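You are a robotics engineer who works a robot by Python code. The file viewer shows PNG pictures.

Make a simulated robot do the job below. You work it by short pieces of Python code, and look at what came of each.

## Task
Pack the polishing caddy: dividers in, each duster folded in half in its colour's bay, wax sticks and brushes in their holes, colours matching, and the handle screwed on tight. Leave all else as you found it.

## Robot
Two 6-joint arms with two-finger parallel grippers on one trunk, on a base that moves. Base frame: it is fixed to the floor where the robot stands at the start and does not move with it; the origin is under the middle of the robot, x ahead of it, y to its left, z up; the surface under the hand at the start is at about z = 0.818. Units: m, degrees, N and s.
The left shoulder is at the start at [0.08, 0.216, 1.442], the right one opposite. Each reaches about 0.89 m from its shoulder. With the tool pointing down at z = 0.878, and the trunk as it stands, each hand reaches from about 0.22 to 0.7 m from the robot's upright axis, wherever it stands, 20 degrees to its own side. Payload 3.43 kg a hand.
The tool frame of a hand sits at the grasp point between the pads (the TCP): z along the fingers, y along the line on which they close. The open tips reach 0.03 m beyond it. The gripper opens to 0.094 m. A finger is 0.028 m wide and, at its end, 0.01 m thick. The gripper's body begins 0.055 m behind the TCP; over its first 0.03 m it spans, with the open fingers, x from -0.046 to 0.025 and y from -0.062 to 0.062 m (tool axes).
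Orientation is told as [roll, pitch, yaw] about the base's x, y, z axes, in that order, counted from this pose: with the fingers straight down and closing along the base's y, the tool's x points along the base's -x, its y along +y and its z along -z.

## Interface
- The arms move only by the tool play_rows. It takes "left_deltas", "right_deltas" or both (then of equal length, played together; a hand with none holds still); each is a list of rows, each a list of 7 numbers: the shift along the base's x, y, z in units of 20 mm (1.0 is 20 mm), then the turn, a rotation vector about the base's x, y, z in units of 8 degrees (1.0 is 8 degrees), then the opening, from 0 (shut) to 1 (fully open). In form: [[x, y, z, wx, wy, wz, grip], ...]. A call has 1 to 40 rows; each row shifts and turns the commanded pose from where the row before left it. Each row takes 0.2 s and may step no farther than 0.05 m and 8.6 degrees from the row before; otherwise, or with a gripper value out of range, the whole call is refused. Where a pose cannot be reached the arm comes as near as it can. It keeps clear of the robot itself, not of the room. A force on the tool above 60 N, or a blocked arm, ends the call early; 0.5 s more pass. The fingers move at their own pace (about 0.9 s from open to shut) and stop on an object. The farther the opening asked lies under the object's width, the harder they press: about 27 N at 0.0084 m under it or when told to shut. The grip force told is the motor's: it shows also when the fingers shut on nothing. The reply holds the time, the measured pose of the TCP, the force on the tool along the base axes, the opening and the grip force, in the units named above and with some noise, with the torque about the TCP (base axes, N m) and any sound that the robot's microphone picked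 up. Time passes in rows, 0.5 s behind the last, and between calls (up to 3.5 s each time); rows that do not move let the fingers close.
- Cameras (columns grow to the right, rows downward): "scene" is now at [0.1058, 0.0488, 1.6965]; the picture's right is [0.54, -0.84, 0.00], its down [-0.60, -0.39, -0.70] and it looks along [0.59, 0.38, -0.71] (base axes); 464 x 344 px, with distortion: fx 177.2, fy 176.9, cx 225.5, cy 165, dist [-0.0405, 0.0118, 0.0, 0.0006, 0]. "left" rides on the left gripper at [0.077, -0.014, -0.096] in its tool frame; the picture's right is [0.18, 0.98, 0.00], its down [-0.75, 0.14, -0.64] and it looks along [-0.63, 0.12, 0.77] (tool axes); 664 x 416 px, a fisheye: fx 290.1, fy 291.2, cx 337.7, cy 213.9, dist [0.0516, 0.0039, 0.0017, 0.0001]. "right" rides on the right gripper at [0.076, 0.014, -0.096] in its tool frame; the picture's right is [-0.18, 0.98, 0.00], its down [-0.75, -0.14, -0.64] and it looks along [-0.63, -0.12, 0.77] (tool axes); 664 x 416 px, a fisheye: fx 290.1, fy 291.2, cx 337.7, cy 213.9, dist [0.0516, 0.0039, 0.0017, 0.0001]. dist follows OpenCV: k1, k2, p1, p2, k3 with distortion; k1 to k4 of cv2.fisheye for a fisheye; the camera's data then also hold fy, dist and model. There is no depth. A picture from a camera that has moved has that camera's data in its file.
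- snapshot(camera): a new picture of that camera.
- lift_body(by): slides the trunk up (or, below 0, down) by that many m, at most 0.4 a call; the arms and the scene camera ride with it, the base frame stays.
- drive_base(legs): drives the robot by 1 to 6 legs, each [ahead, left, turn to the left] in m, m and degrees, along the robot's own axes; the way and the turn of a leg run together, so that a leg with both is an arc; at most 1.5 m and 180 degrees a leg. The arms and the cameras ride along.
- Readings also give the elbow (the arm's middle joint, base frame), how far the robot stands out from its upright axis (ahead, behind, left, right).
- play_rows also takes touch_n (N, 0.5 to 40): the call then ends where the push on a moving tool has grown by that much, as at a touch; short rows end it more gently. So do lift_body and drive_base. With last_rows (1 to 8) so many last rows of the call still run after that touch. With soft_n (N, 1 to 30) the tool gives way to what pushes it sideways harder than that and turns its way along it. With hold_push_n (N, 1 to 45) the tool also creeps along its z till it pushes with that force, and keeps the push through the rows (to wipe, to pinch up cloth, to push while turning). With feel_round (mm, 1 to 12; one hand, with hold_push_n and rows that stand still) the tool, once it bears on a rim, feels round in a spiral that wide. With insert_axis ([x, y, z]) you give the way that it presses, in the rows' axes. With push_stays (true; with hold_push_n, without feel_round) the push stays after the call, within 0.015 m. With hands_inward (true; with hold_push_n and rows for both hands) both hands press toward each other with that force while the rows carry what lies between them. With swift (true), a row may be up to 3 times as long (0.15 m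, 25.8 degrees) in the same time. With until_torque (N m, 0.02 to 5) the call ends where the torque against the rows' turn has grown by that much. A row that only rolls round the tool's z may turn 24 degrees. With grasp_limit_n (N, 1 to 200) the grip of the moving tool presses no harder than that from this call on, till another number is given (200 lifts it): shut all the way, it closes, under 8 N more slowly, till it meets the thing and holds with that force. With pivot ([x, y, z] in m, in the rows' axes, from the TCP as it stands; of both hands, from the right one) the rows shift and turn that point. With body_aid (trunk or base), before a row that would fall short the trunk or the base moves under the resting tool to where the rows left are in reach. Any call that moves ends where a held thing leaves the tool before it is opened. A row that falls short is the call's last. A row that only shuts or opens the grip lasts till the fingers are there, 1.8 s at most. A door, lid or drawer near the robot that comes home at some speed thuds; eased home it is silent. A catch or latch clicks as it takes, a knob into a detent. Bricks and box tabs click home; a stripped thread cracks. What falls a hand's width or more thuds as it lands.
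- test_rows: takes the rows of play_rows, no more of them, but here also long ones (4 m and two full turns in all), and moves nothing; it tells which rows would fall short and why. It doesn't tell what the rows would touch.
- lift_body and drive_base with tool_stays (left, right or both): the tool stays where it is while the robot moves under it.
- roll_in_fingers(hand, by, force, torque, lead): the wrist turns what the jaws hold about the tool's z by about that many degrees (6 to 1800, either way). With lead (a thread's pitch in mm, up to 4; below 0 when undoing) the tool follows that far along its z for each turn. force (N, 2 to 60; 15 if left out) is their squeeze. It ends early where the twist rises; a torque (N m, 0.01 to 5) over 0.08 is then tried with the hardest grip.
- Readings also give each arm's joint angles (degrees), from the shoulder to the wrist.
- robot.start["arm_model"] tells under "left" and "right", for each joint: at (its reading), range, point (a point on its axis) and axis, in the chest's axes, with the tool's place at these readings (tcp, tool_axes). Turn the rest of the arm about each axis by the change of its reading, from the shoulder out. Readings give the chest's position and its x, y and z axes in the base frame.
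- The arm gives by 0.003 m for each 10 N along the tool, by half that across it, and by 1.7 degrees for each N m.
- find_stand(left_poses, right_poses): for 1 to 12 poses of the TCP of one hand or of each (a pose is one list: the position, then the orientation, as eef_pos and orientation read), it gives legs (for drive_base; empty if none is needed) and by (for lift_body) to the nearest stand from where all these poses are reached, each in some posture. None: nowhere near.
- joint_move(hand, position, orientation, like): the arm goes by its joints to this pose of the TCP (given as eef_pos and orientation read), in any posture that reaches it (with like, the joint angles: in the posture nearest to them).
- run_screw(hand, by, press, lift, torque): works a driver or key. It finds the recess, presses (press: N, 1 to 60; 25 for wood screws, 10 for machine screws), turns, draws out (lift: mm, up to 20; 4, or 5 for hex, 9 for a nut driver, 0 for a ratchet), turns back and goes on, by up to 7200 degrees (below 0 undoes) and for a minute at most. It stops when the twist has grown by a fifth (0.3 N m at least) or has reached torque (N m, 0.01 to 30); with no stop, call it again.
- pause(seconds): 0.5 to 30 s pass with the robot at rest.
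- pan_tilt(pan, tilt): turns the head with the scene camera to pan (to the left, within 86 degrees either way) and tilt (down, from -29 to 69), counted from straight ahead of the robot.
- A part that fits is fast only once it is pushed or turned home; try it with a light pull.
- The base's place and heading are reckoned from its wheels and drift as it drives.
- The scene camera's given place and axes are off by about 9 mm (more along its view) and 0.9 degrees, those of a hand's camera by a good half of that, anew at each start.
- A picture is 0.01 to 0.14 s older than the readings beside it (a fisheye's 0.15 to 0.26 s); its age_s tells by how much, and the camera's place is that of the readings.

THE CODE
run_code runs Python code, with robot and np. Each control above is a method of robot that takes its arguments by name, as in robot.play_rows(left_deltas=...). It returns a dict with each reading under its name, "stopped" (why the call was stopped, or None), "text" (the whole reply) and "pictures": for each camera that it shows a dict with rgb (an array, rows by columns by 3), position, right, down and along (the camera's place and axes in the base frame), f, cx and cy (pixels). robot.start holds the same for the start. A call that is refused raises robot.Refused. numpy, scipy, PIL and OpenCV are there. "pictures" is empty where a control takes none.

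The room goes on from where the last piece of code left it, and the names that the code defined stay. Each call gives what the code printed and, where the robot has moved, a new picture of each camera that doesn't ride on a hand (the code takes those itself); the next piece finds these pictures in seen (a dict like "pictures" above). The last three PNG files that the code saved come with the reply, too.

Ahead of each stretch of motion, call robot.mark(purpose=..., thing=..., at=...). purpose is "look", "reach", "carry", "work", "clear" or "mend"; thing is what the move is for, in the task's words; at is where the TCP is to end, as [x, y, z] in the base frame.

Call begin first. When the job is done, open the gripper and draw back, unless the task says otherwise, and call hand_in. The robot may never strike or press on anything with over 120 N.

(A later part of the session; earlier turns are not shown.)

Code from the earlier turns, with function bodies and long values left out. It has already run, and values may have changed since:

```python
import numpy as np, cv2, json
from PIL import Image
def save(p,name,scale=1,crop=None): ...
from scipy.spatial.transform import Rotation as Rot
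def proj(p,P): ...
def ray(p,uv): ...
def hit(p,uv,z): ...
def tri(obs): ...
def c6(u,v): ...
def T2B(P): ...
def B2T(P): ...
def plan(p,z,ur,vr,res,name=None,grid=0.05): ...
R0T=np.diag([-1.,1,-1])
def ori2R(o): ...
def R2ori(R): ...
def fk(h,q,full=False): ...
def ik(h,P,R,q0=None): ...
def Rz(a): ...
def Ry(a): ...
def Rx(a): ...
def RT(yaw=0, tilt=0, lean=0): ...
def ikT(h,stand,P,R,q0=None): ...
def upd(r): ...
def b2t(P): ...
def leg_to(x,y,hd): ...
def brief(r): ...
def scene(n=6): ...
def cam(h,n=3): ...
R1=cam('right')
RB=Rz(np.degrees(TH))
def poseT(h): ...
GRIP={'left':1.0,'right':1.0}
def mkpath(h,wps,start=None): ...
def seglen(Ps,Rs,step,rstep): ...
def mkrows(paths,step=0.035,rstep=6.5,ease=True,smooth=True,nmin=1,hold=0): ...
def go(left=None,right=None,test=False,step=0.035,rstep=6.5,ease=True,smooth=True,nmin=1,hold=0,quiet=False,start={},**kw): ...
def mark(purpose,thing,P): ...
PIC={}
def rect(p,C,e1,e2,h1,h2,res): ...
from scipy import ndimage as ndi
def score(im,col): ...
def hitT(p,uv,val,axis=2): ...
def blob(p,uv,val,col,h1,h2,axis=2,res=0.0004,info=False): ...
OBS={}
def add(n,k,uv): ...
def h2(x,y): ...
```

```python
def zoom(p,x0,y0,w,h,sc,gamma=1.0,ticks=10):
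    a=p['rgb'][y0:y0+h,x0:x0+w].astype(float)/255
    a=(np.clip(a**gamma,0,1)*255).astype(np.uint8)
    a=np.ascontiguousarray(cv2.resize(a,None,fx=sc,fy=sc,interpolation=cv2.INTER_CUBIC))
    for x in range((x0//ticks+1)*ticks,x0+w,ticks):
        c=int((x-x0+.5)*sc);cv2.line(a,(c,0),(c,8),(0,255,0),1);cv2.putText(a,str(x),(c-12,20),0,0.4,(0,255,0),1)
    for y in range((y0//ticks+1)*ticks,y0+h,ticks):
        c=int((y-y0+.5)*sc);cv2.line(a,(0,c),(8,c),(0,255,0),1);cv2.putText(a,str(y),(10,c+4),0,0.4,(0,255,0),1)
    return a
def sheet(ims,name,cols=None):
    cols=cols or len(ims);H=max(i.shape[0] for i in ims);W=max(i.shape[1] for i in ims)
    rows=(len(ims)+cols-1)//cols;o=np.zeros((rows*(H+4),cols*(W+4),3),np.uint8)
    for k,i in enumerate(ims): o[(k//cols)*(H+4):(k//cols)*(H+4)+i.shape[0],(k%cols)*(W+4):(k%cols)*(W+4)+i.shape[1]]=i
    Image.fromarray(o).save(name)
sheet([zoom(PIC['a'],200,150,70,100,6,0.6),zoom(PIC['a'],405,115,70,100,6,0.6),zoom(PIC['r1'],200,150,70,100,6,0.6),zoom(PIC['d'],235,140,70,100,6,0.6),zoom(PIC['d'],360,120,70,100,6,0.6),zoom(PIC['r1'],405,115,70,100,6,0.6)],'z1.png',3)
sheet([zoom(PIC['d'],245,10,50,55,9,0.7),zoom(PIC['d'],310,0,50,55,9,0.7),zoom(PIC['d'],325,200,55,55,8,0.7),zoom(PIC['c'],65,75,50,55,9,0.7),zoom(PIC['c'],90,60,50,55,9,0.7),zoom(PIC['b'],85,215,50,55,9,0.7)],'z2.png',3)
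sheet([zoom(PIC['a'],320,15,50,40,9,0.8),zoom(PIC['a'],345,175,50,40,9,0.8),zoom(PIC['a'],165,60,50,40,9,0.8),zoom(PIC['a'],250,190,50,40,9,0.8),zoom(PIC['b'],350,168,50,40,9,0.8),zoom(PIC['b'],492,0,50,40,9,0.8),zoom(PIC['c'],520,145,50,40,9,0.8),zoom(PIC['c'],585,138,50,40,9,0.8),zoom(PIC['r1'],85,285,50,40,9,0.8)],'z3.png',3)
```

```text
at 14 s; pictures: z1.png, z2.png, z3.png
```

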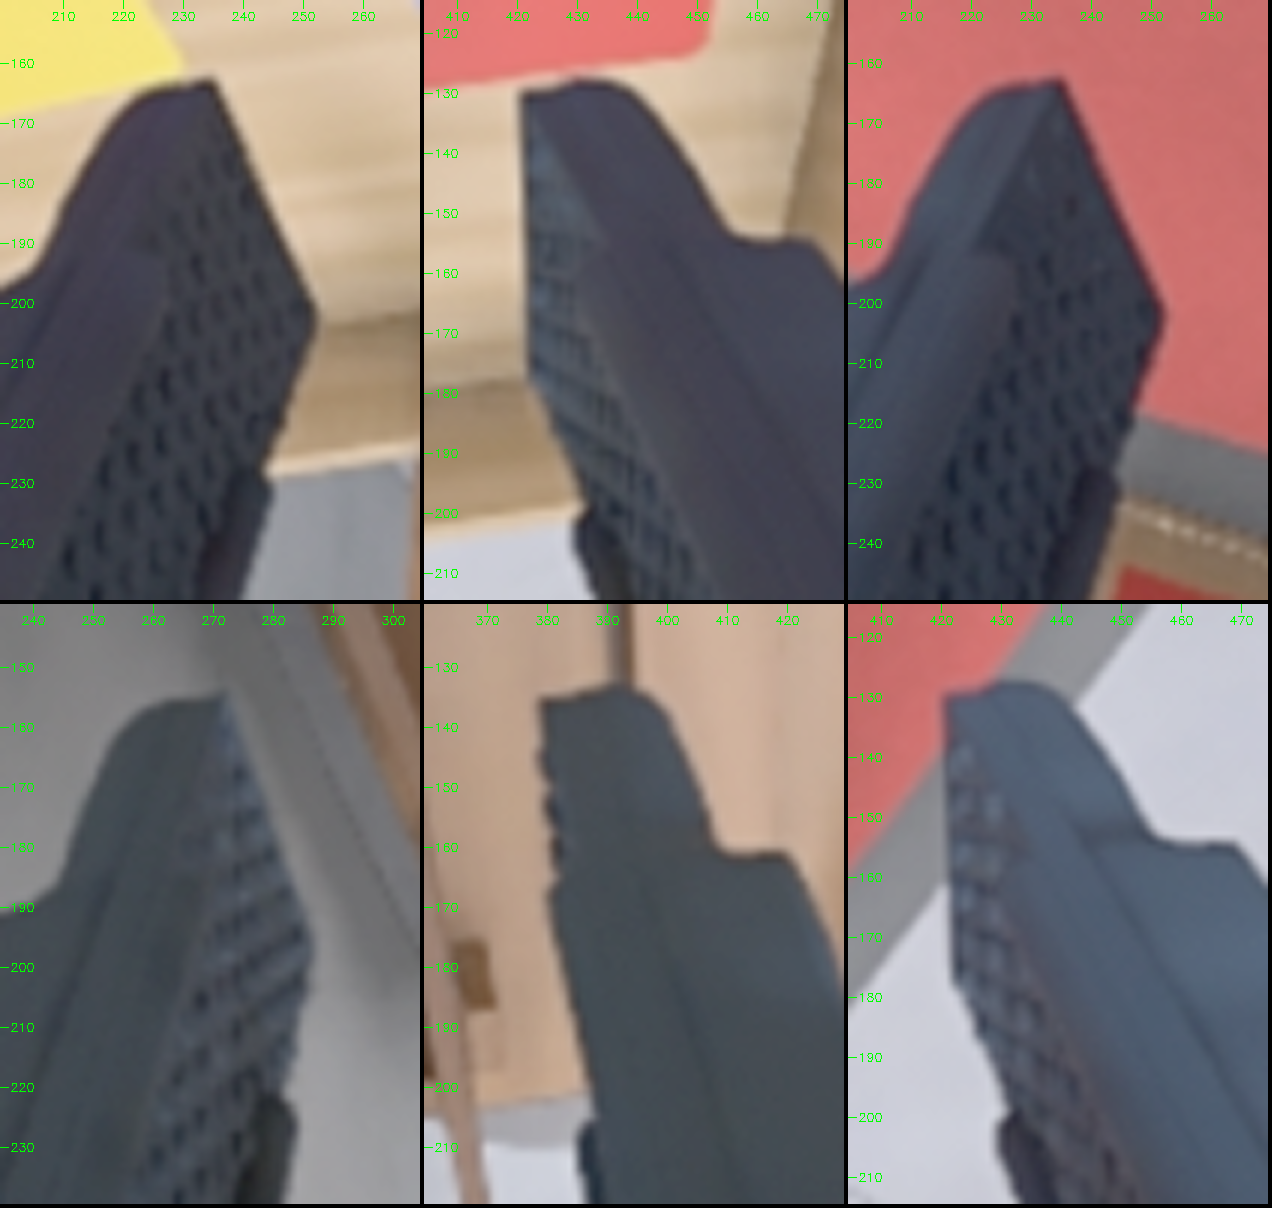

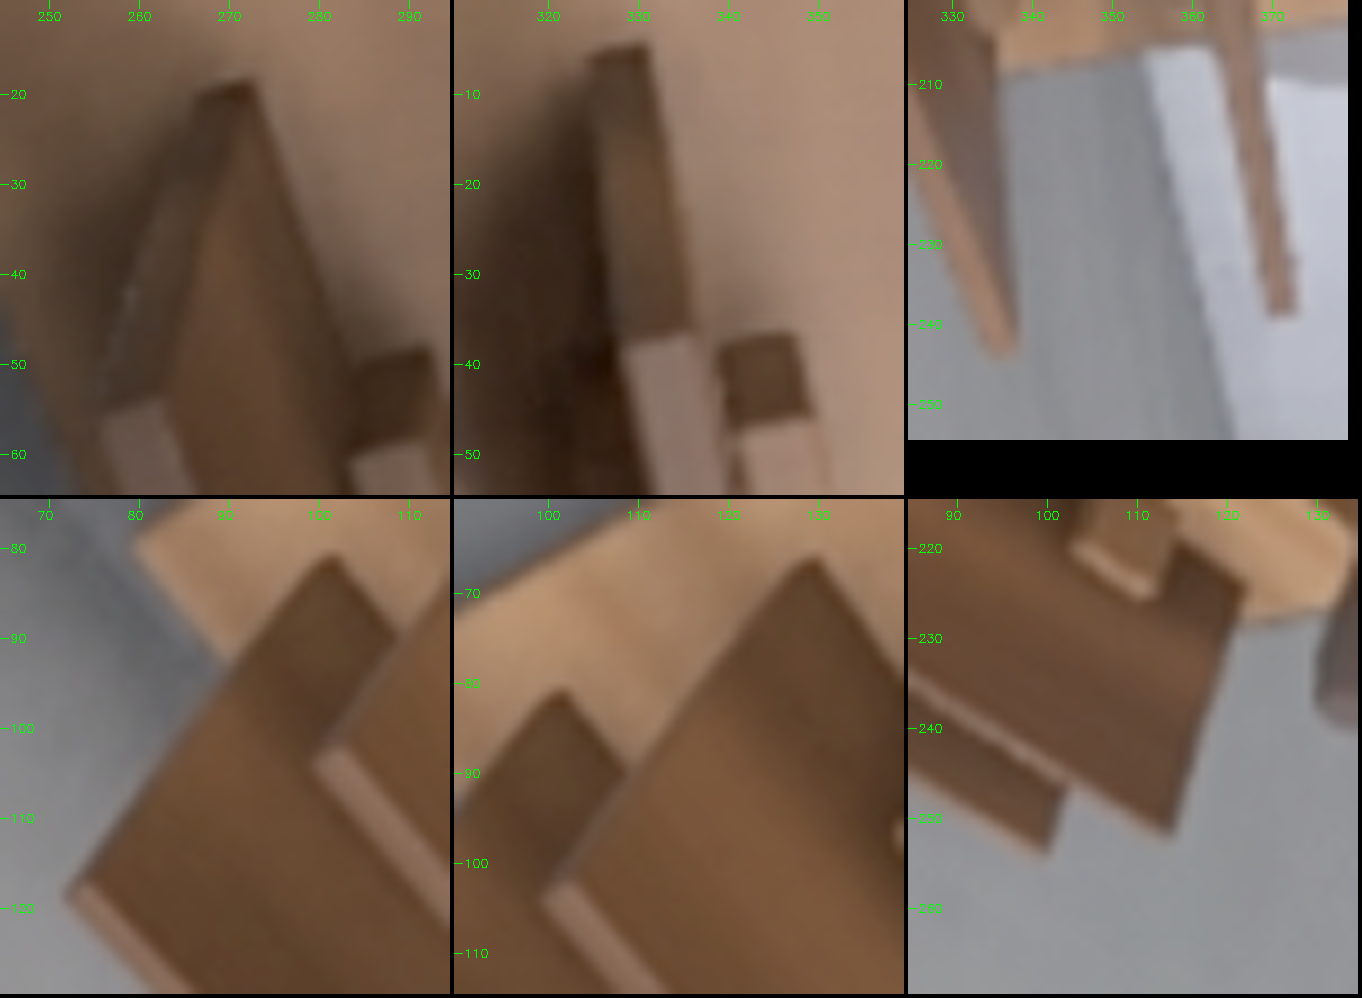

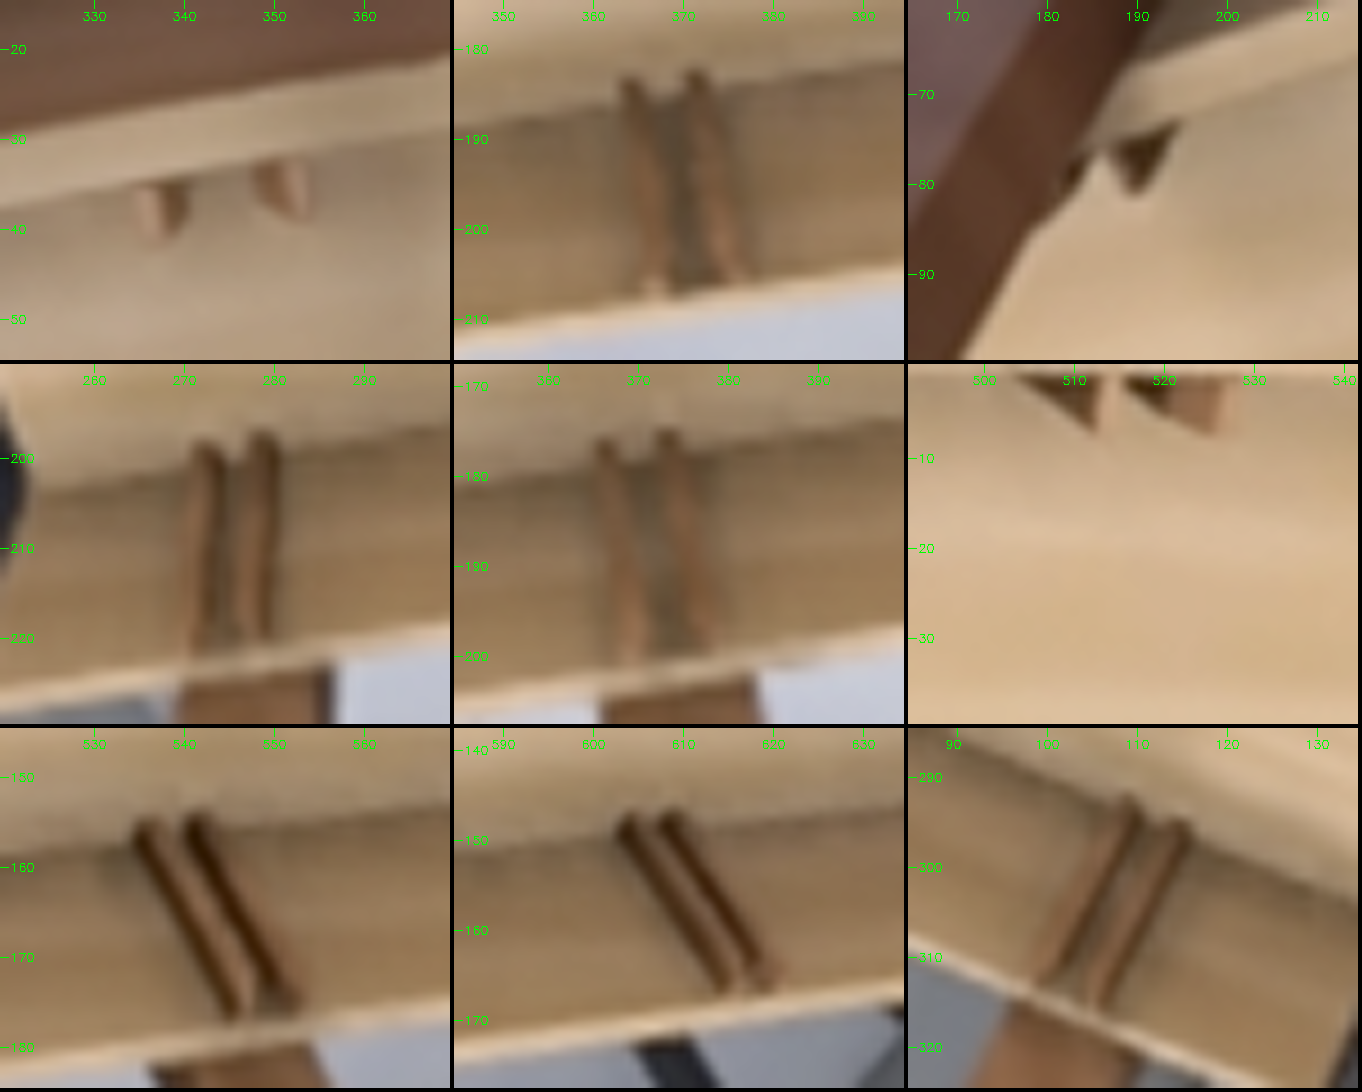

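```python
from scipy.optimize import least_squares
for n,o in dict(d1n=dict(d=(332,37.1),c=(100.7,103.0)),d2n=dict(d=(259.1,54.7),c=(72.8,117.6)),d1f=dict(d=(371.2,239.2),b=(113.5,251.9),a=(76,259.5)),d2f=dict(d=(336.2,244),b=(99.8,254)),
   d1b=dict(d=(331,4.2),c=(129.6,65.6)),d2b=dict(d=(272.6,18),c=(101.6,80.5)),
   sAf=dict(a=(367.6,182.6),c=(606.5,147.0),), sBf=dict(a=(275.7,197.4),b=(369.8,175.2),c=(538.8,154.0),r1=(112.2,293.3))).items():
    OBS[n]={k:np.array(v,float) for k,v in o.items()}
NOM={'left':(np.array([0.077,-0.014,-0.096]),None),'right':(np.array([0.076,0.014,-0.096]),None)}
def camtool(p):
    R=ori2R(p['ori']);return (p['position']-p['tcp'])@R, np.array([p['right'],p['down'],p['along']])@R
ct=[camtool(PIC[k]) for k in PIC]
for c in ct: print(c[0],c[1][2])
NOMR=(np.mean([c[0] for c in ct],0),Rot.from_matrix([c[1].T for c in ct]).mean().as_matrix().T)
NOM={'right':NOMR}
CAL={'right':np.zeros(6),'left':np.zeros(6)}
def corr(p,cal=None,dp=None):
    h=p['hand'];cal=CAL[h] if cal is None else cal
    A=np.array([p['right'],p['down'],p['along']]);Rt=A.T@NOM[h][1]  # tool axes in base
    q=dict(p);pos=p['position']+Rt@cal[:3];Rc=Rot.from_rotvec(Rt@cal[3:]).as_matrix()
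    if dp is not None: pos=pos+dp[:3];Rc=Rot.from_rotvec(dp[3:]).as_matrix()@Rc
    A=A@Rc.T;q['position']=pos;q['right'],q['down'],q['along']=A;return q
def toolcam(h,cal=None):
    cal=CAL[h] if cal is None else cal
    q={k:R1[k] for k in('f','fy','cx','cy','dist','model')};A=NOM[h][1]@Rot.from_rotvec(cal[3:]).as_matrix().T
    q['position']=NOM[h][0]+cal[:3];q['right'],q['down'],q['along']=A;return q
FING={'right':[(0.0941,-1,1,(235.3,162.3)),(0.0941,-1,-1,(252.8,202)),(0.0941,1,1,(420.3,129.5)),(0.0941,1,-1,(421.7,177)),(0.0522,-1,1,(272.5,154)),(0.0522,-1,-1,(287,197.5)),(0.0522,1,1,(378.6,135.5))]}
SCR={'right':[(h2(320,611),h2(961,547)),(h2(430,608),h2(800,575))]}
GOOD=set('mR mB mY rR rB rY h1 h2'.split())
def BA(h,keys,names):
    X0=[tri([(corr(PIC[k]),uv) for k,uv in OBS[n].items() if k in keys])[0] for n in names]
    x0=np.r_[CAL[h],0.012,0.03,0,0.025,0.04,-0.06,0.025,0.02,-0.06,np.zeros(6*len(keys)),np.ravel(X0)]
    def f(x):
        cal=x[:6];xw,zt,dw=x[6:9];sc=x[9:15].reshape(2,3);dp=x[15:15+6*len(keys)].reshape(-1,6);X=x[15+6*len(keys):].reshape(-1,3)
        r=[cal[:3]/0.005,cal[3:]/0.009,[(zt-0.03)/0.001,dw/0.0005],(dp[:,:3]/0.0004).ravel(),(dp[:,3:]/0.0012).ravel()]
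        for i,k in enumerate(keys):
            c=corr(PIC[k],cal,dp[i]);idx=[j for j,n in enumerate(names) if k in OBS[n]]
            if idx: r.append(((proj(c,X[idx])-np.array([OBS[names[j]][k] for j in idx]))/np.array([[0.2 if names[j] in GOOD else 0.6] for j in idx])).ravel())
        tc=toolcam(h,cal)
        r.append(((proj(tc,[[sx*xw,sy*(w/2+dw),zt] for w,sy,sx,uv in FING[h]])-np.array([f_[3] for f_ in FING[h]]))/0.5).ravel())
        for s,o in zip(sc,SCR[h]): r.append(((proj(tc,[s*[1,-1,1],s])-np.array(o))/0.7).ravel())
        return np.concatenate(r)
    s=least_squares(f,x0,loss='soft_l1',f_scale=1.5,x_scale=0.001)
    x=s.x;cov=np.linalg.inv(s.jac.T@s.jac)
    print('cal',x[:3]*1000,np.degrees(x[3:6]),'sd',np.sqrt(np.diag(cov))[:3]*1000,np.degrees(np.sqrt(np.diag(cov))[3:6]),'\nfing',x[6:15],'rms',np.sqrt(np.mean(s.fun**2)))
    dp=x[15:15+6*len(keys)].reshape(-1,6);X=x[15+6*len(keys):].reshape(-1,3)
    return x[:6],dict(zip(keys,dp)),dict(zip(names,X))
keys=['r1','a','b','c','d'];names=[n for n in OBS if len(OBS[n])>1]
cal,DP,XS=BA('right',keys,names);CAL['right']=cal
C={k:corr(PIC[k],cal,DP[k]) for k in keys}
for k in keys: print(k,DP[k][:3]*1000,np.degrees(DP[k][3:]))
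for n in names: print(n,B2T(XS[n]),[np.round(proj(C[k],XS[n])[0]-uv,1).tolist() for k,uv in OBS[n].items()])
```

```text
[ 0.0785  0.0143 -0.0947] [-0.6313 -0.1169  0.7667]
[ 0.0768  0.014  -0.096 ] [-0.6316 -0.1179  0.7663]
[ 0.0766  0.0134 -0.0946] [-0.6305 -0.1178  0.7673]
[ 0.0778  0.0132 -0.0948] [-0.6308 -0.1209  0.7664]
[ 0.0772  0.0139 -0.0952] [-0.6311 -0.1164  0.7669]
cal [-2.0002  4.1025 -2.5759] [-0.2215 -0.2837  0.063 ] sd [1.1208 0.2541 1.4728] [0.0711 0.3704 0.0621] 
fing [ 0.0137  0.0303  0.0005  0.024   0.0394 -0.0623  0.0239  0.0216 -0.0624] rms 0.5475006719180323
r1 [-0.1036 -0.0256  0.0437] [ 0.0034  0.0103 -0.0097]
a [0.2186 0.3788 0.1221] [-0.0003 -0.0237  0.0005]
b [-0.1278 -0.6158 -0.3963] [-0.0378  0.0007 -0.0178]
c [-0.2565 -0.0213  0.0218] [-0.0095  0.0429  0.0211]
d [0.2851 0.1619 0.1502] [ 0.0867 -0.0175 -0.0229]
mR [1.0064 0.2943 0.8243] [[0.0, 0.0], [-0.0, -0.0]]
mB [1.0072 0.127  0.8251] [[0.1, -0.0], [-0.2, 0.1], [0.1, -0.1]]
mY [ 1.0074 -0.0396  0.8263] [[-0.0, -0.1], [0.0, 0.0], [-0.0, 0.0]]
rR [ 0.8857 -0.1538  0.8628] [[0.2, 0.0], [-0.1, 0.0], [0.0, -0.0]]
rB [ 0.9138 -0.1975  0.863 ] [[-0.2, 0.1], [-0.0, -0.1], [0.2, -0.0], [-0.3, 0.1]]
rY [ 0.9419 -0.1537  0.8628] [[0.2, -0.1], [-0.1, -0.0], [-0.1, 0.1], [0.1, -0.0]]
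h1 [ 0.9939 -0.1751  0.8623] [[-0.0, -0.0], [0.1, -0.1], [-0.2, 0.0], [0.1, 0.1]]
h2 [ 1.0496 -0.1751  0.8623] [[-0.0, -0.0], [0.0, 0.0]]
sR [0.8532 0.2931 0.8477] [[-0.5, -0.1], [0.5, 0.3]]
sB [0.8547 0.1268 0.8482] [[-0.1, 0.0], [0.2, 0.1]]
sY [ 0.8557 -0.0397  0.8477] [[0.2, -0.3], [-0.2, 0.5], [0.2, -0.1]]
stud [0.8471 0.0442 0.9926] [[0.4, 1.3], [-0.2, -0.8]]
fstud [1.1724 0.047  0.9911] [[0.0, 0.0], [0.0, -0.0]]
nut1 [ 0.9789 -0.2801  0.8407] [[0.5, 0.8], [-0.4, -0.4], [0.2, -0.1]]
nut2 [ 0.9791 -0.4032  0.8393] [[-0.5, 1.0], [0.5, -0.5], [-0.1, -0.1]]
bfl [0.825  0.0855 0.8188] [[0.8, -0.0], [-1.0, -0.3]]
bfr [ 0.8216 -0.1626  0.8194] [[-0.1, -0.1], [0.1, 0.1]]
yfl [ 0.8259 -0.1945  0.8187] [[-0.1, -0.2], [0.1, 0.1]]
wax1 [ 1.01   -0.3392  0.9008] [[-0.1, -0.2], [0.1, 1.1], [0.0, -0.6]]
wax2 [ 1.138  -0.3808  0.9014] [[-0.2, 0.3], [0.2, -0.2], [-0.1, -0.0]]
cNR [ 0.8577 -0.2325  0.8711] [[-0.4, -0.4], [0.3, 0.4]]
hh1 [ 0.8305 -0.4442  0.8416] [[-0.1, -0.1], [0.0, 0.0]]
bNR [ 0.8515 -0.5822  0.8265] [[0.1, 0.3], [-0.1, -0.2]]
d1n [ 0.8668 -0.5045  0.8961] [[0.0, 0.2], [-0.1, -0.4]]
d2n [ 0.8668 -0.5537  0.8964] [[0.0, 0.1], [-0.0, -0.1]]
d1f [ 1.1558 -0.5043  0.8958] [[-0.0, -0.3], [0.1, 0.2], [-0.1, 0.3]]
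d2f [ 1.1557 -0.5548  0.896 ] [[-0.0, -0.0], [0.0, 0.1]]
d1b [ 0.8669 -0.5018  0.8278] [[0.0, 0.0], [-0.0, -0.0]]
d2b [ 0.8671 -0.5517  0.8277] [[0.0, 0.1], [-0.1, -0.2]]
sAf [1.1466 0.211  0.8246] [[0.0, 0.1], [-0.0, -0.1]]
sBf [1.1473 0.0449 0.8244] [[-0.1, -0.1], [0.1, 0.1], [-0.1, -0.0], [-0.0, 0.1]]
at 14 s; pictures: none, as the robot has not moved
```

```python
def planz(p,z,uc,vc,hu,hv,res=0.0001,grid=0.01,gamma=0.8):
    im=plan(p,z,(uc-hu,uc+hu),(vc-hv,vc+hv),res,None,0)
    im=np.ascontiguousarray((255*(im/255.)**gamma).astype(np.uint8))
    for u in np.arange(np.ceil((uc-hu)/grid)*grid,uc+hu,grid):
        r=int(round((uc+hu-u)/res));cv2.putText(im,'%.3f'%u,(0,r+4),0,0.38,(0,255,0),1)
        for v in np.arange(np.ceil((vc-hv)/grid)*grid,vc+hv,grid):
            c=int(round((vc+hv-v)/res));cv2.drawMarker(im,(c,r),(0,255,255),cv2.MARKER_CROSS,7,1)
    for v in np.arange(np.ceil((vc-hv)/grid)*grid,vc+hv,grid):
        c=int(round((vc+hv-v)/res));cv2.putText(im,'%.3f'%v,(c-20,12),0,0.38,(0,255,0),1)
    return im
sheet([planz(C['a'],0.871,1.15,0.21,0.02,0.022),planz(C['b'],0.871,1.15,0.045,0.02,0.022),planz(C['c'],0.871,1.15,0.045,0.02,0.022),
       planz(C['a'],0.871,0.865,0.21,0.02,0.022),planz(C['b'],0.871,0.865,0.21,0.02,0.022),planz(C['a'],0.871,0.865,0.045,0.02,0.022)],'z1.png',3)
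sheet([planz(C['d'],0.896,1.15,-0.53,0.02,0.04,0.0001),planz(C['d'],0.896,0.87,-0.53,0.02,0.04,0.0001)],'z2.png',1)
sheet([planz(C['d'],0.818,0.95,-0.56,0.12,0.09,0.0003,0.02),planz(C['c'],0.818,0.85,-0.56,0.12,0.09,0.0003,0.02)],'z3.png',2)
for n,o in dict(cFL=dict(b=h2(1118,349)),cFR=dict(c=h2(785,406)),cNL=dict(a=h2(1040,24))).items():
    for k,uv in o.items(): print(n,hitT(C[k],uv,0.871))
print('wall floor',hitT(C['d'],[h2(709,415),h2(733,520)],0.0))
```

```text
cFL [[1.1567 0.3823 0.871 ]]
cFR [[ 1.1634 -0.2291  0.871 ]]
cNL [[0.8517 0.3805 0.871 ]]
wall floor [[ 2.4486 -0.6098  0.    ]
 [ 3.4003 -0.6142  0.    ]]
at 14 s; pictures: z1.png, z2.png, z3.png
```

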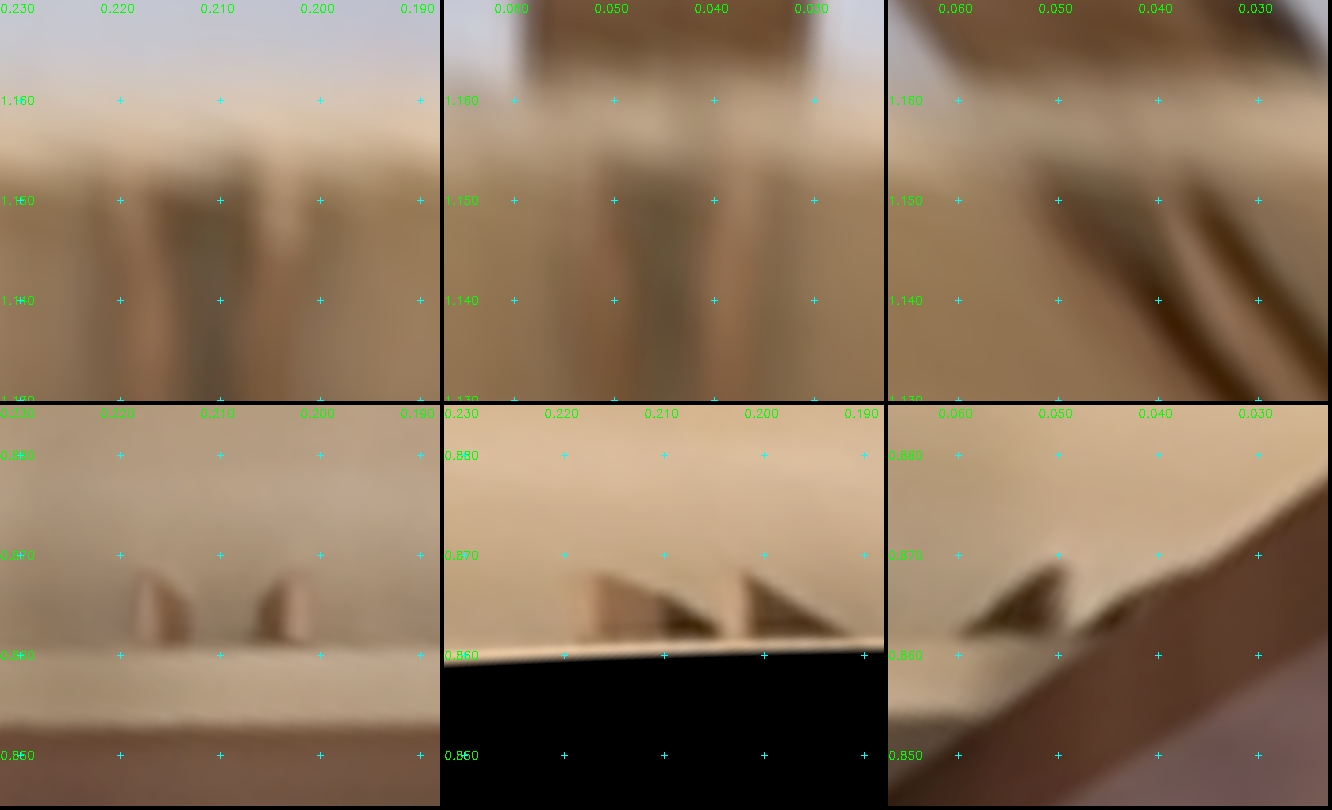

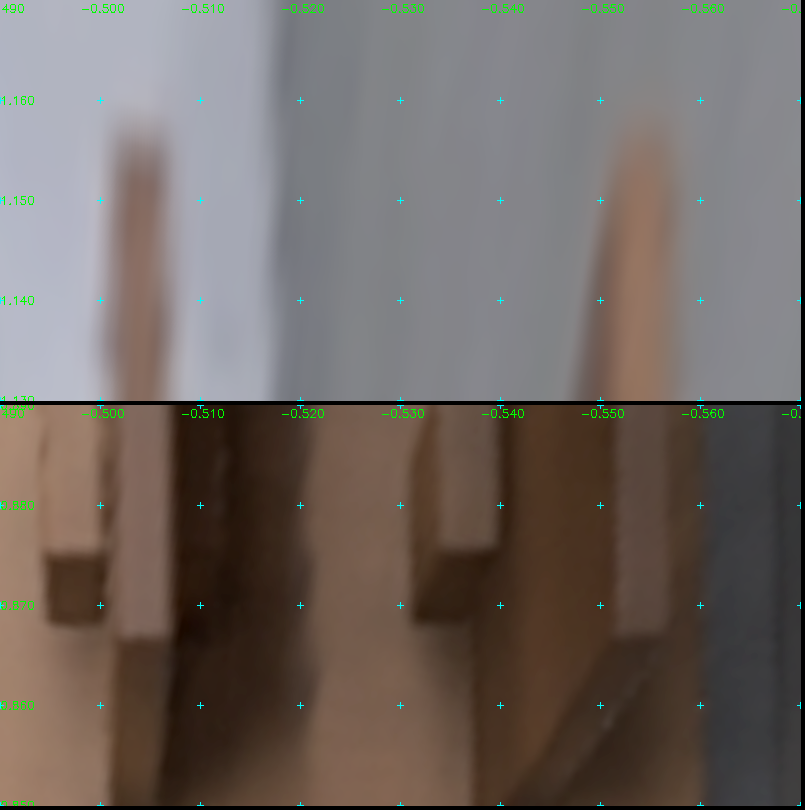

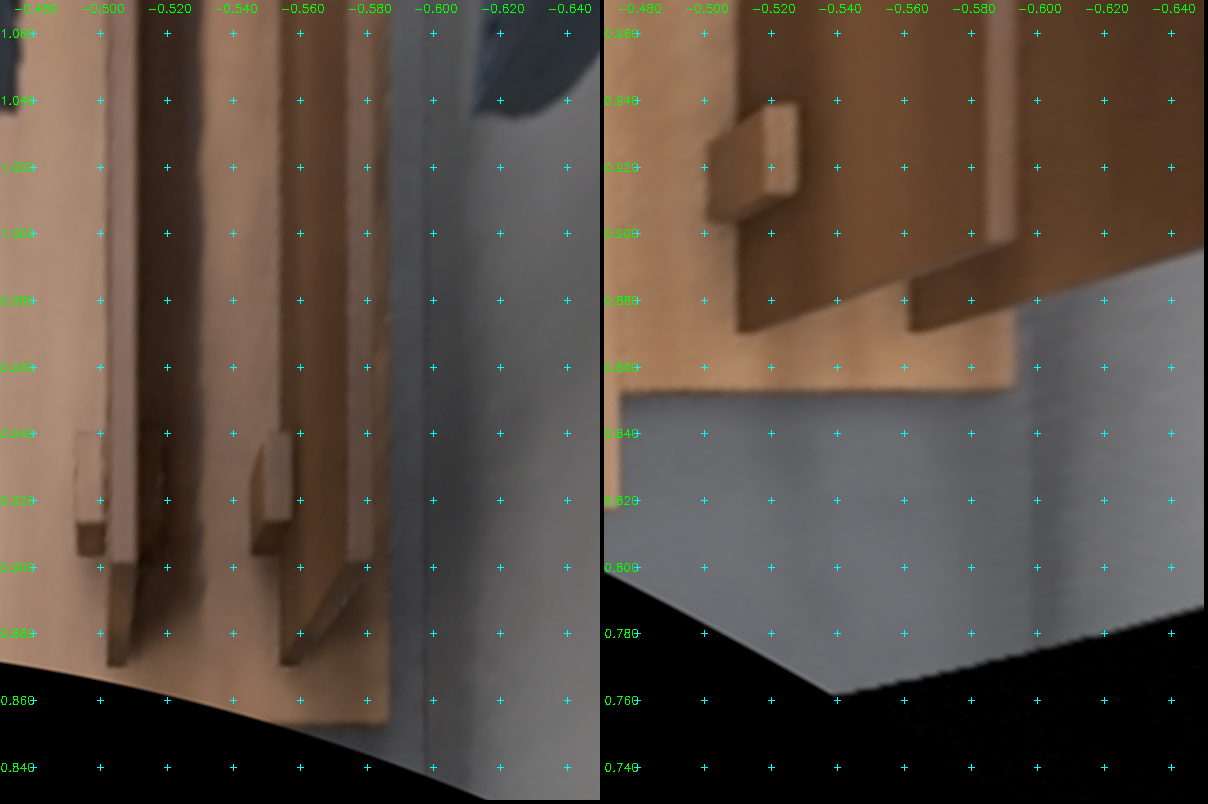

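```python
for n,o in dict(red=dict(c=h2(690,410),d=h2(1136,403),b=h2(271,474)),yel=dict(c=h2(714,492),d=h2(1067,485),a=h2(236,546)),big=dict(c=h2(452,218),d=h2(1008,168),b=h2(113,349))).items():
    X,e=tri([(C[k],uv) for k,uv in o.items()]);print(n,B2T(X),e)
mark('reach','first divider',[1.011,-0.5044,0.886])
r=upd(robot.lift_body(by=-0.175,tool_stays='right'));brief(r)
RD=RT(0,18)
go(right=[([0.995,-0.505,0.955],RD,0.3),([1.011,-0.5044,0.93],RD,0.27),([1.011,-0.5044,0.886],RD,0.27),([1.011,-0.5044,0.95],RD),([1.011,-0.42,1.04],RD),([1.01,-0.29,1.05],RD),([1.007,0.04,1.05],RD),([1.007,0.21,0.99],RD),([1.007,0.21,0.884],RD)],test=True)
```

```text
red [ 1.0303 -0.2891  0.9517] [array([0.5, 0.2]), array([-0.3, -0.3]), array([-0.2,  0.2])]
yel [ 1.1318 -0.2882  0.9508] [array([ 0.7, -0.5]), array([-0.5,  0. ]), array([-0.3,  0.3])]
big [ 0.9186 -0.3788  0.9002] [array([ 0.9, -0.7]), array([-0.6,  0.4]), array([-0.4,  0.4])]
stopped: None | t 15.9
  left [0.3252 0.5001 0.8612] [0.0, -0.1, 61.0] F [-0.8, -0.6, 0.6] w 0.0941 q [29.9, 5.6, 0.0, 109.6, 0.0, -115.1, -29.8]
  right [ 0.8889 -0.5142  1.0091] [0.2, -18.1, 22.9] F [0.9, -0.8, -0.2] w 0.0522 q [78.8, 32.9, 0.0, 95.1, 12.9, -113.6, -34.2]
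  base [ 0.2515 -0.0647] 37.7 chest z 1.323
34 rows: every row is in reach
at 16 s; pictures: scene
```

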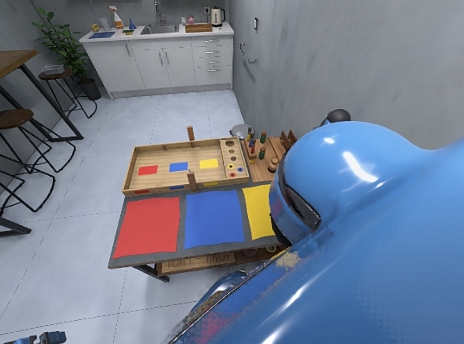

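```python
r=go(right=[([0.99,-0.505,0.965],RD,0.32),([1.011,-0.5044,0.938],RD,0.27)],hold=1)
PIC['e']=cam('right',4);C['e']=corr(PIC['e'])
save(PIC['e'],'e.png',2)
sheet([planz(C['e'],0.896,1.06,-0.53,0.12,0.06,0.00025,0.02)],'z2.png',1)
```

```text
stopped: None | t 18.1
  left [0.3252 0.5    0.8607] [0.0, 0.0, 61.0] F [0.5, 0.2, -0.2] w 0.0941 q [29.9, 5.5, 0.0, 109.5, 0.0, -115.0, -29.8]
  right [ 1.0103 -0.5061  0.9379] [-0.4, -17.8, 23.2] F [0.8, 0.0, -0.3] w 0.025 q [70.2, 43.6, 0.0, 61.4, 9.1, -89.6, -31.3]
  base [ 0.2515 -0.0647] 37.7 chest z 1.323
at 18 s; pictures: scene, e.png, z2.png
```

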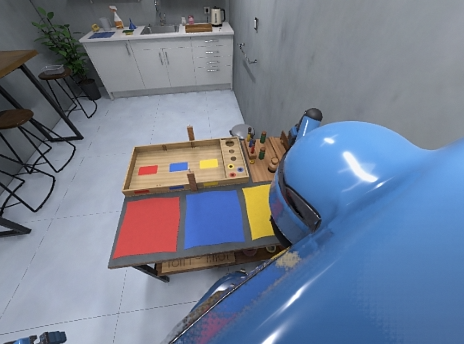

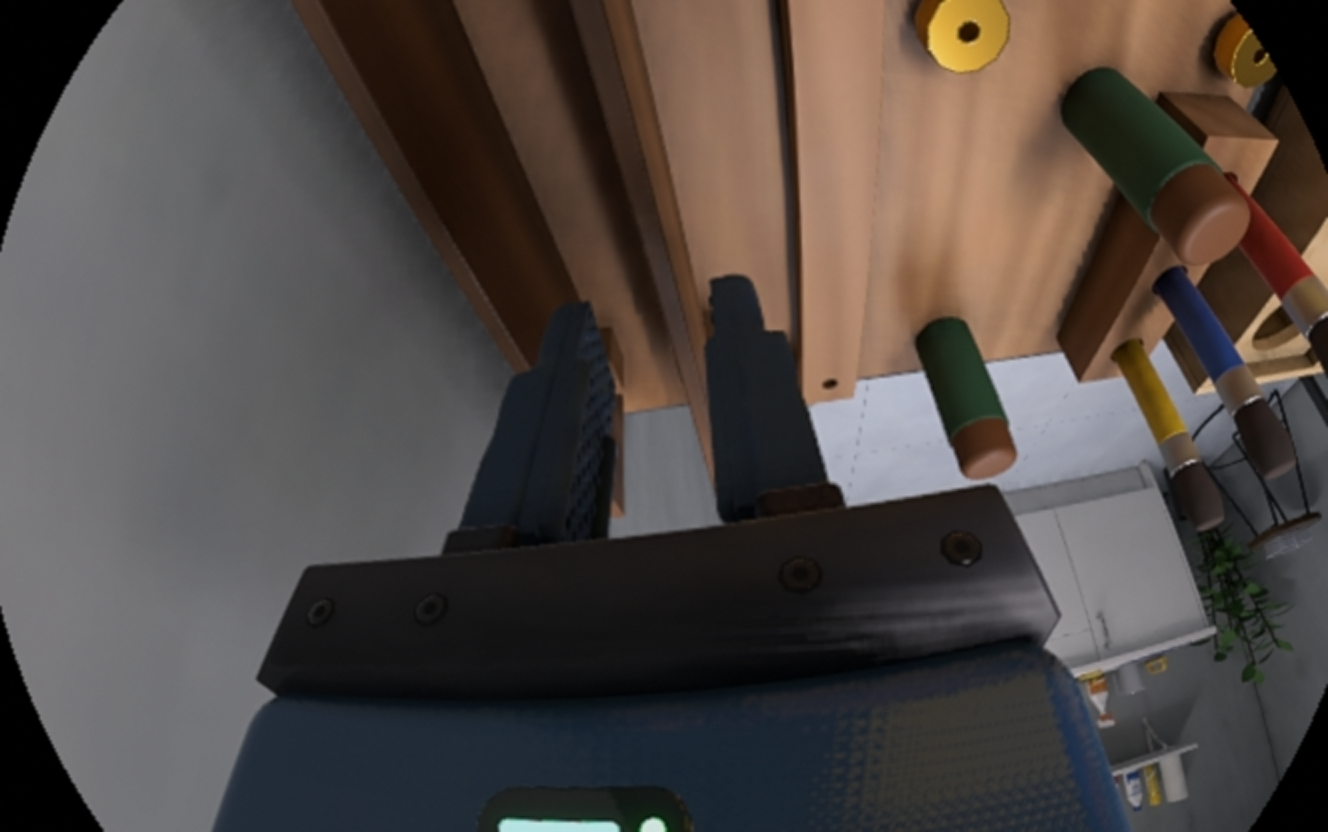

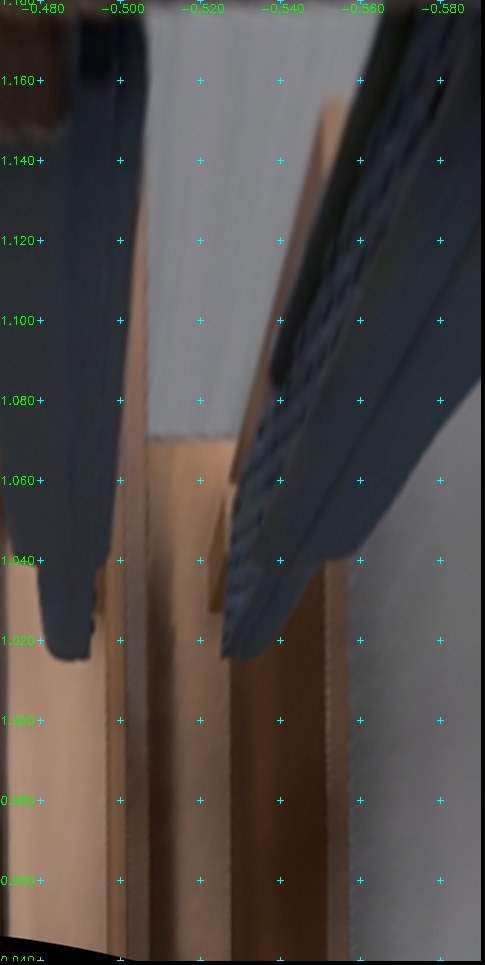

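```python
def grip(**k):
    rows={h+'_deltas':[[0,0,0,0,0,0,float(g)]] for h,g in k.items() if h in('left','right')}
    kw={a:b for a,b in k.items() if a not in('left','right')}
    r=upd(robot.play_rows(**rows,**kw))
    for h in('left','right'):
        if h in k: GRIP[h]=k[h]
    return r
def show(r,h):
    P,R=poseT(h);e=Rot.from_matrix(R@R0T).as_euler('xyz',degrees=True)
    print(h,'P',P,'rpy',e.round(2),'F',B2T(r[h+'_ft_force']).round(1),'T',B2T(r[h+'_wrist_torque']).round(2),'w',r[h+'_width'],'gf',r[h+'_gripper_force'],'|',r['stopped'],[ (k,r[k]) for k in r if 'sound' in k or 'heard' in k])
r=go(right=[([1.011,-0.5044,0.886],RD,0.25)],step=0.02,quiet=True);show(r,'right')
r=grip(right=0.0);show(r,'right')
G1=poseT('right');PIC['g1']=cam('right',3)
mark('carry','first divider',[1.007,0.2104,0.885])
r=go(right=[([G1[0][0],G1[0][1],0.935],None,0)],step=0.02,quiet=True);show(r,'right')
PIC['f']=cam('right',3);save(PIC['f'],'f.png',2);print(r['text'])
```

```text
right P [ 1.0116 -0.5044  0.8858] rpy [  0.2 -18.2  -0.6] F [ 0.3  0.3 -1. ] T [-0.02 -0.01  0.  ] w 0.0243 gf 0.0 | None []
right P [ 1.0123 -0.5046  0.8867] rpy [  0.2 -18.   -0.4] F [0.8 0.  0.1] T [-0.03  0.05  0.09] w 0.0097 gf 27.2 | None []
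right P [ 1.0121 -0.506   0.934 ] rpy [  0.1 -18.1  -0.6] F [-0.5  0.4 -0.2] T [0.03 0.01 0.01] w 0.0097 gf 27.2 | None []
clock: 22.5
left_eef_pos: [0.104, 0.5873, 0.8607]
left_orientation: [0.0, 0.0, 61.0]
left_ft_force: [-0.4, -0.6, 0.0]
left_wrist_torque: [-0.03, 0.01, 0.0]
left_width: 0.0941
left_gripper_force: 0.1
left_joint angles: [29.9, 5.5, 0.0, 109.5, 0.0, -115.0, -29.8]
left_elbow: [0.1068, 0.2843, 0.9654]
right_eef_pos: [1.1293, -0.0703, 0.934]
right_orientation: [0.1, -18.1, 22.4]
right_ft_force: [-0.6, 0.2, -0.2]
right_wrist_torque: [0.02, 0.02, 0.01]
right_width: 0.0097
right_gripper_force: 27.2
right_joint angles: [70.1, 43.4, 0.0, 61.1, 9.6, -89.1, -30.7]
right_elbow: [0.7583, -0.0445, 1.0883]
right joints allow a turn about the tool's z of: [200.0, -140.0]
trunk travel left (down, up): [-0.655, 0.185]
robot x, y, heading: [0.2568, 0.0387, 60.7]
stands out: [0.459, 0.403, 0.464, 0.854]
chest position: [0.2573, 0.037, 1.323]
chest axes: [[0.4878, 0.873, -0.0002], [-0.873, 0.4878, 0.0002], [0.0003, 0.0, 1.0]]
head pan, tilt: [-45.0, 50.0]
at 23 s; pictures: scene, f.png
```

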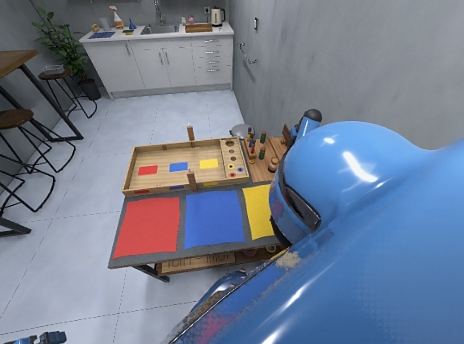

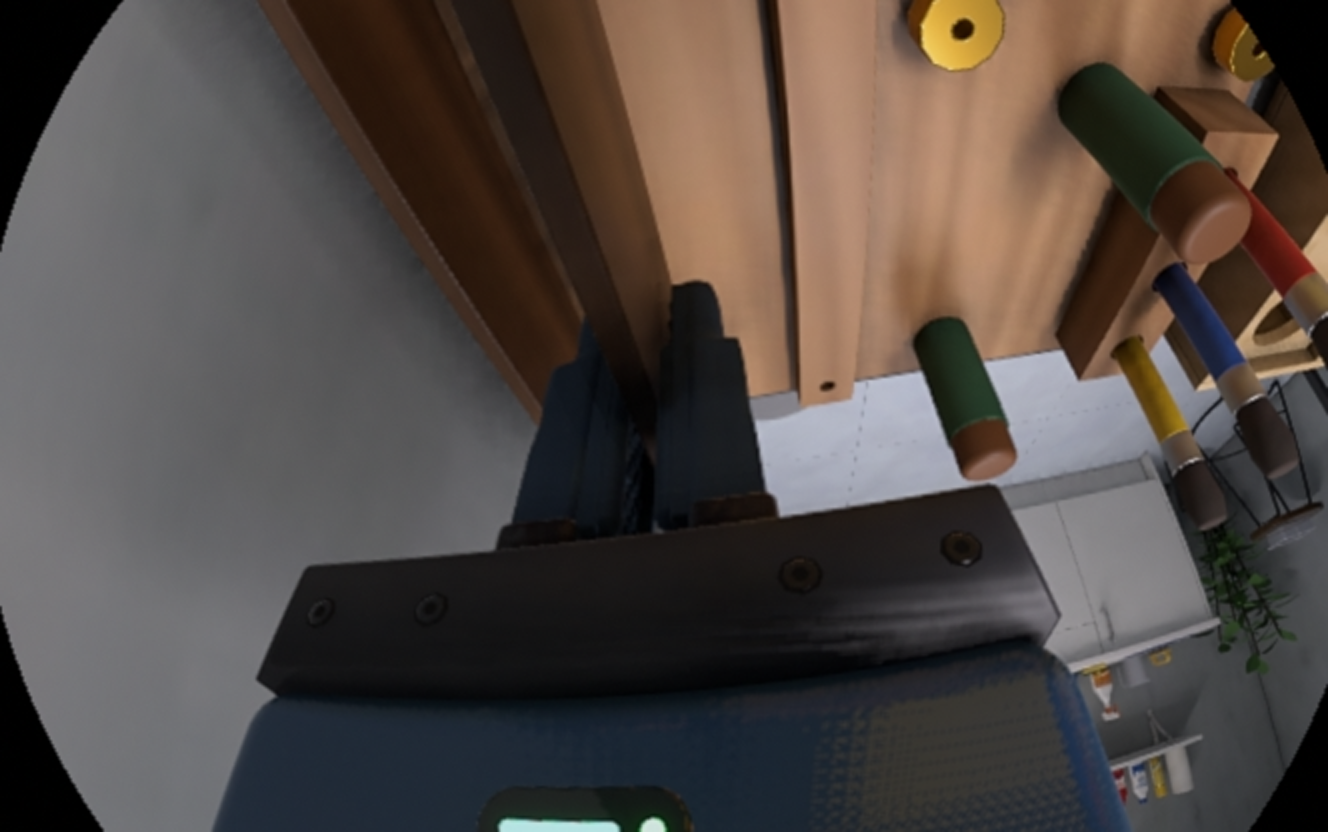

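```python
C['f']=corr(PIC['f']);C['g1']=corr(PIC['g1'])
sheet([planz(C['g1'],0.896,0.98,-0.505,0.06,0.025,0.00015,0.01,0.55),planz(C['f'],0.896+0.0473,0.98,-0.505,0.06,0.025,0.00015,0.01,0.55),zoom(PIC['f'],260,120,130,160,5,0.5)],'z2.png',3)
print(B2T(PIC['g1']['position']),B2T(PIC['f']['position']))
```

```text
[ 0.9084 -0.4893  0.9537] [ 0.9088 -0.4895  1.0011]
at 23 s; pictures: z2.png
```

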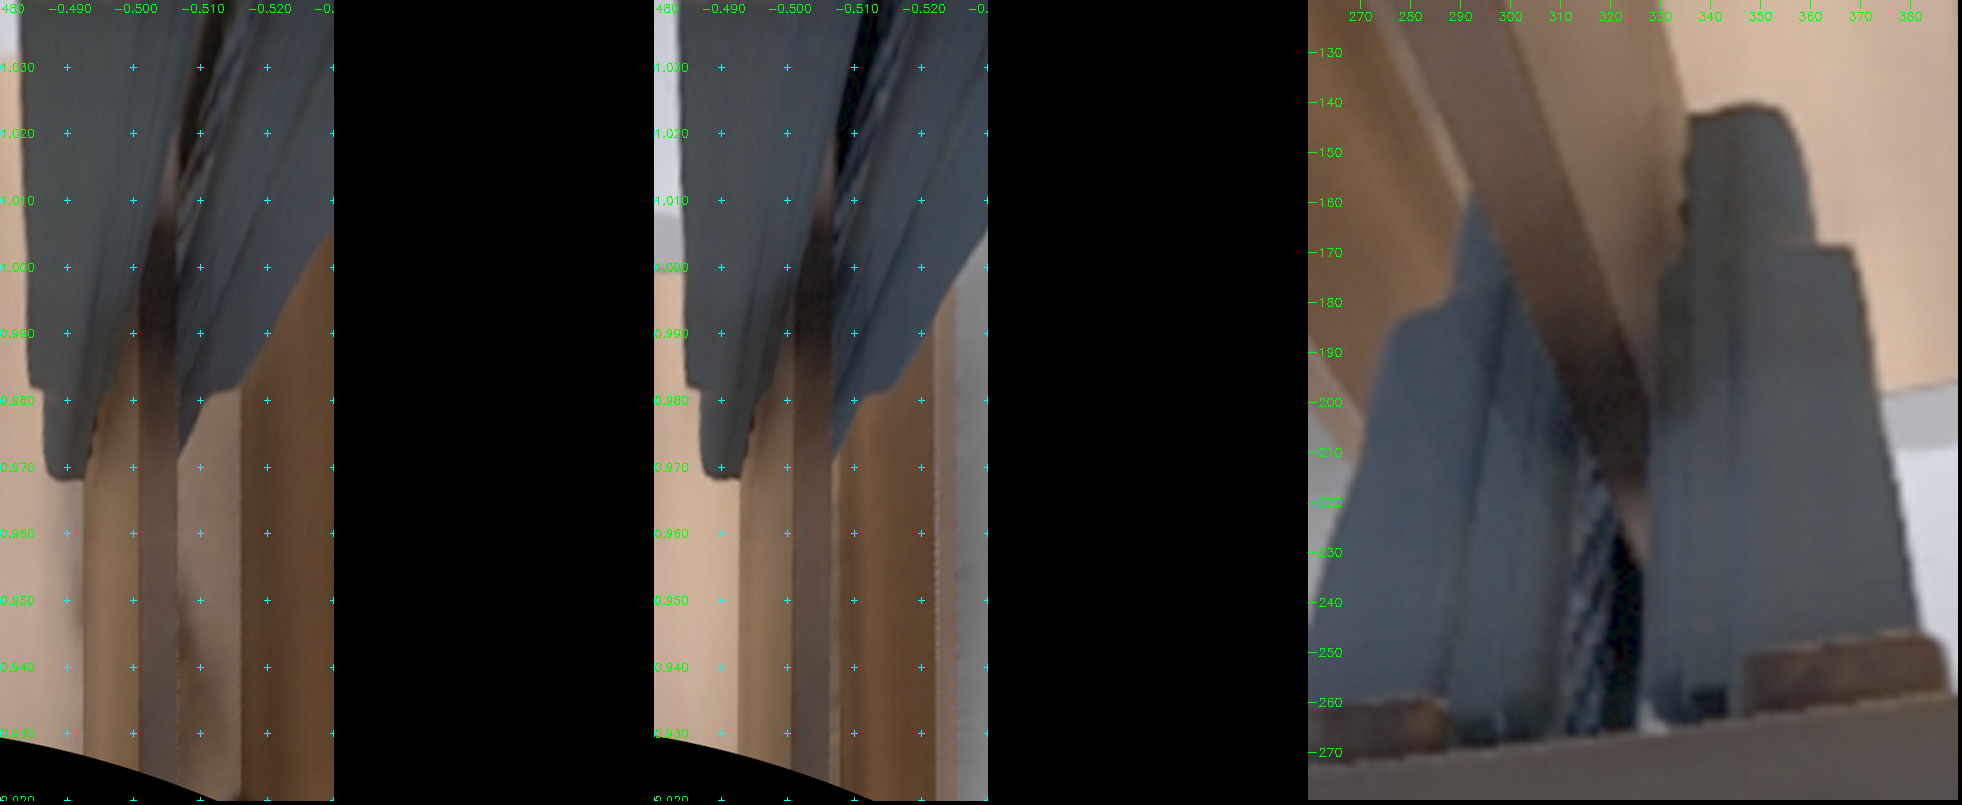

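```python
RS=RT(0,18);RS=Rz(0.25)@RS
r=go(right=[([1.011,-0.49,1.0],RS),([1.010,-0.36,1.05],RS),([1.008,-0.1,1.06],RS),([1.008,0.06,1.065],RS),([1.008,0.18,1.03],RS),([1.008,0.2095,0.98],RS),([1.008,0.2095,0.945],RS)],step=0.04,quiet=True,hold=1);show(r,'right')
def avgpose(h,n=5):
    Ps=[];Rs=[]
    for i in range(n):
        p=robot.snapshot(camera=h)['pictures'][h]
        A=np.array([p['right'],p['down'],p['along']]);Rt=A.T@NOM[h][1];Ps.append(p['position']-Rt@NOM[h][0]);Rs.append(Rt)
    return B2T(np.array(Ps)),Rot.from_matrix([RB.T@R@R0T for R in Rs]).as_euler('xyz',degrees=True)
print(avgpose('right'))
PIC['h']=cam('right',3);C['h']=corr(PIC['h']);save(PIC['h'],'h.png',2)
for n,col,P in(('mR','r',B2T(XS['mR'])),('mB','b',B2T(XS['mB']))):
    print(n,P,blob(C['h'],proj(C['h'],T2B(P))[0],P[2],col,0.045,0.07,info=True)[:2])
```

```text
right P [ 1.0101 -0.2787  1.0535] rpy [  0.2 -18.1   0.2] F [-0.1  0.9 -0.7] T [ 0.01 -0.03 -0.03] w 0.0097 gf 26.5 | None []
(array([[ 1.0106, -0.2774,  1.0546],
       [ 1.0106, -0.2774,  1.0546],
       [ 1.0106, -0.2774,  1.0546],
       [ 1.0106, -0.2774,  1.0546],
       [ 1.0106, -0.2774,  1.0546]]), array([[  0.4069, -18.0032,   0.2332],
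       [  0.4069, -18.0032,   0.2332],
       [  0.4069, -18.0032,   0.2332],
       [  0.4069, -18.0032,   0.2332],
       [  0.4069, -18.0032,   0.2332]]))
Traceback (most recent call last):
  File "code19", line 13, in <module>
    print(n,P,blob(C['h'],proj(C['h'],T2B(P))[0],P[2],col,0.045,0.07,info=True)[:2])
              ~~~~^^^^^^^^^^^^^^^^^^^^^^^^^^^^^^^^^^^^^^^^^^^^^^^^^^^^^^^^^^^^^
  File "code11", line 23, in blob
    if c==0: c=1+np.argmax(ndi.sum(m,lab,range(1,n+1)))
                 ~~~~~~~~~^^^^^^^^^^^^^^^^^^^^^^^^^^^^^
ValueError: attempt to get argmax of an empty sequence
at 25 s; pictures: scene, h.png
```

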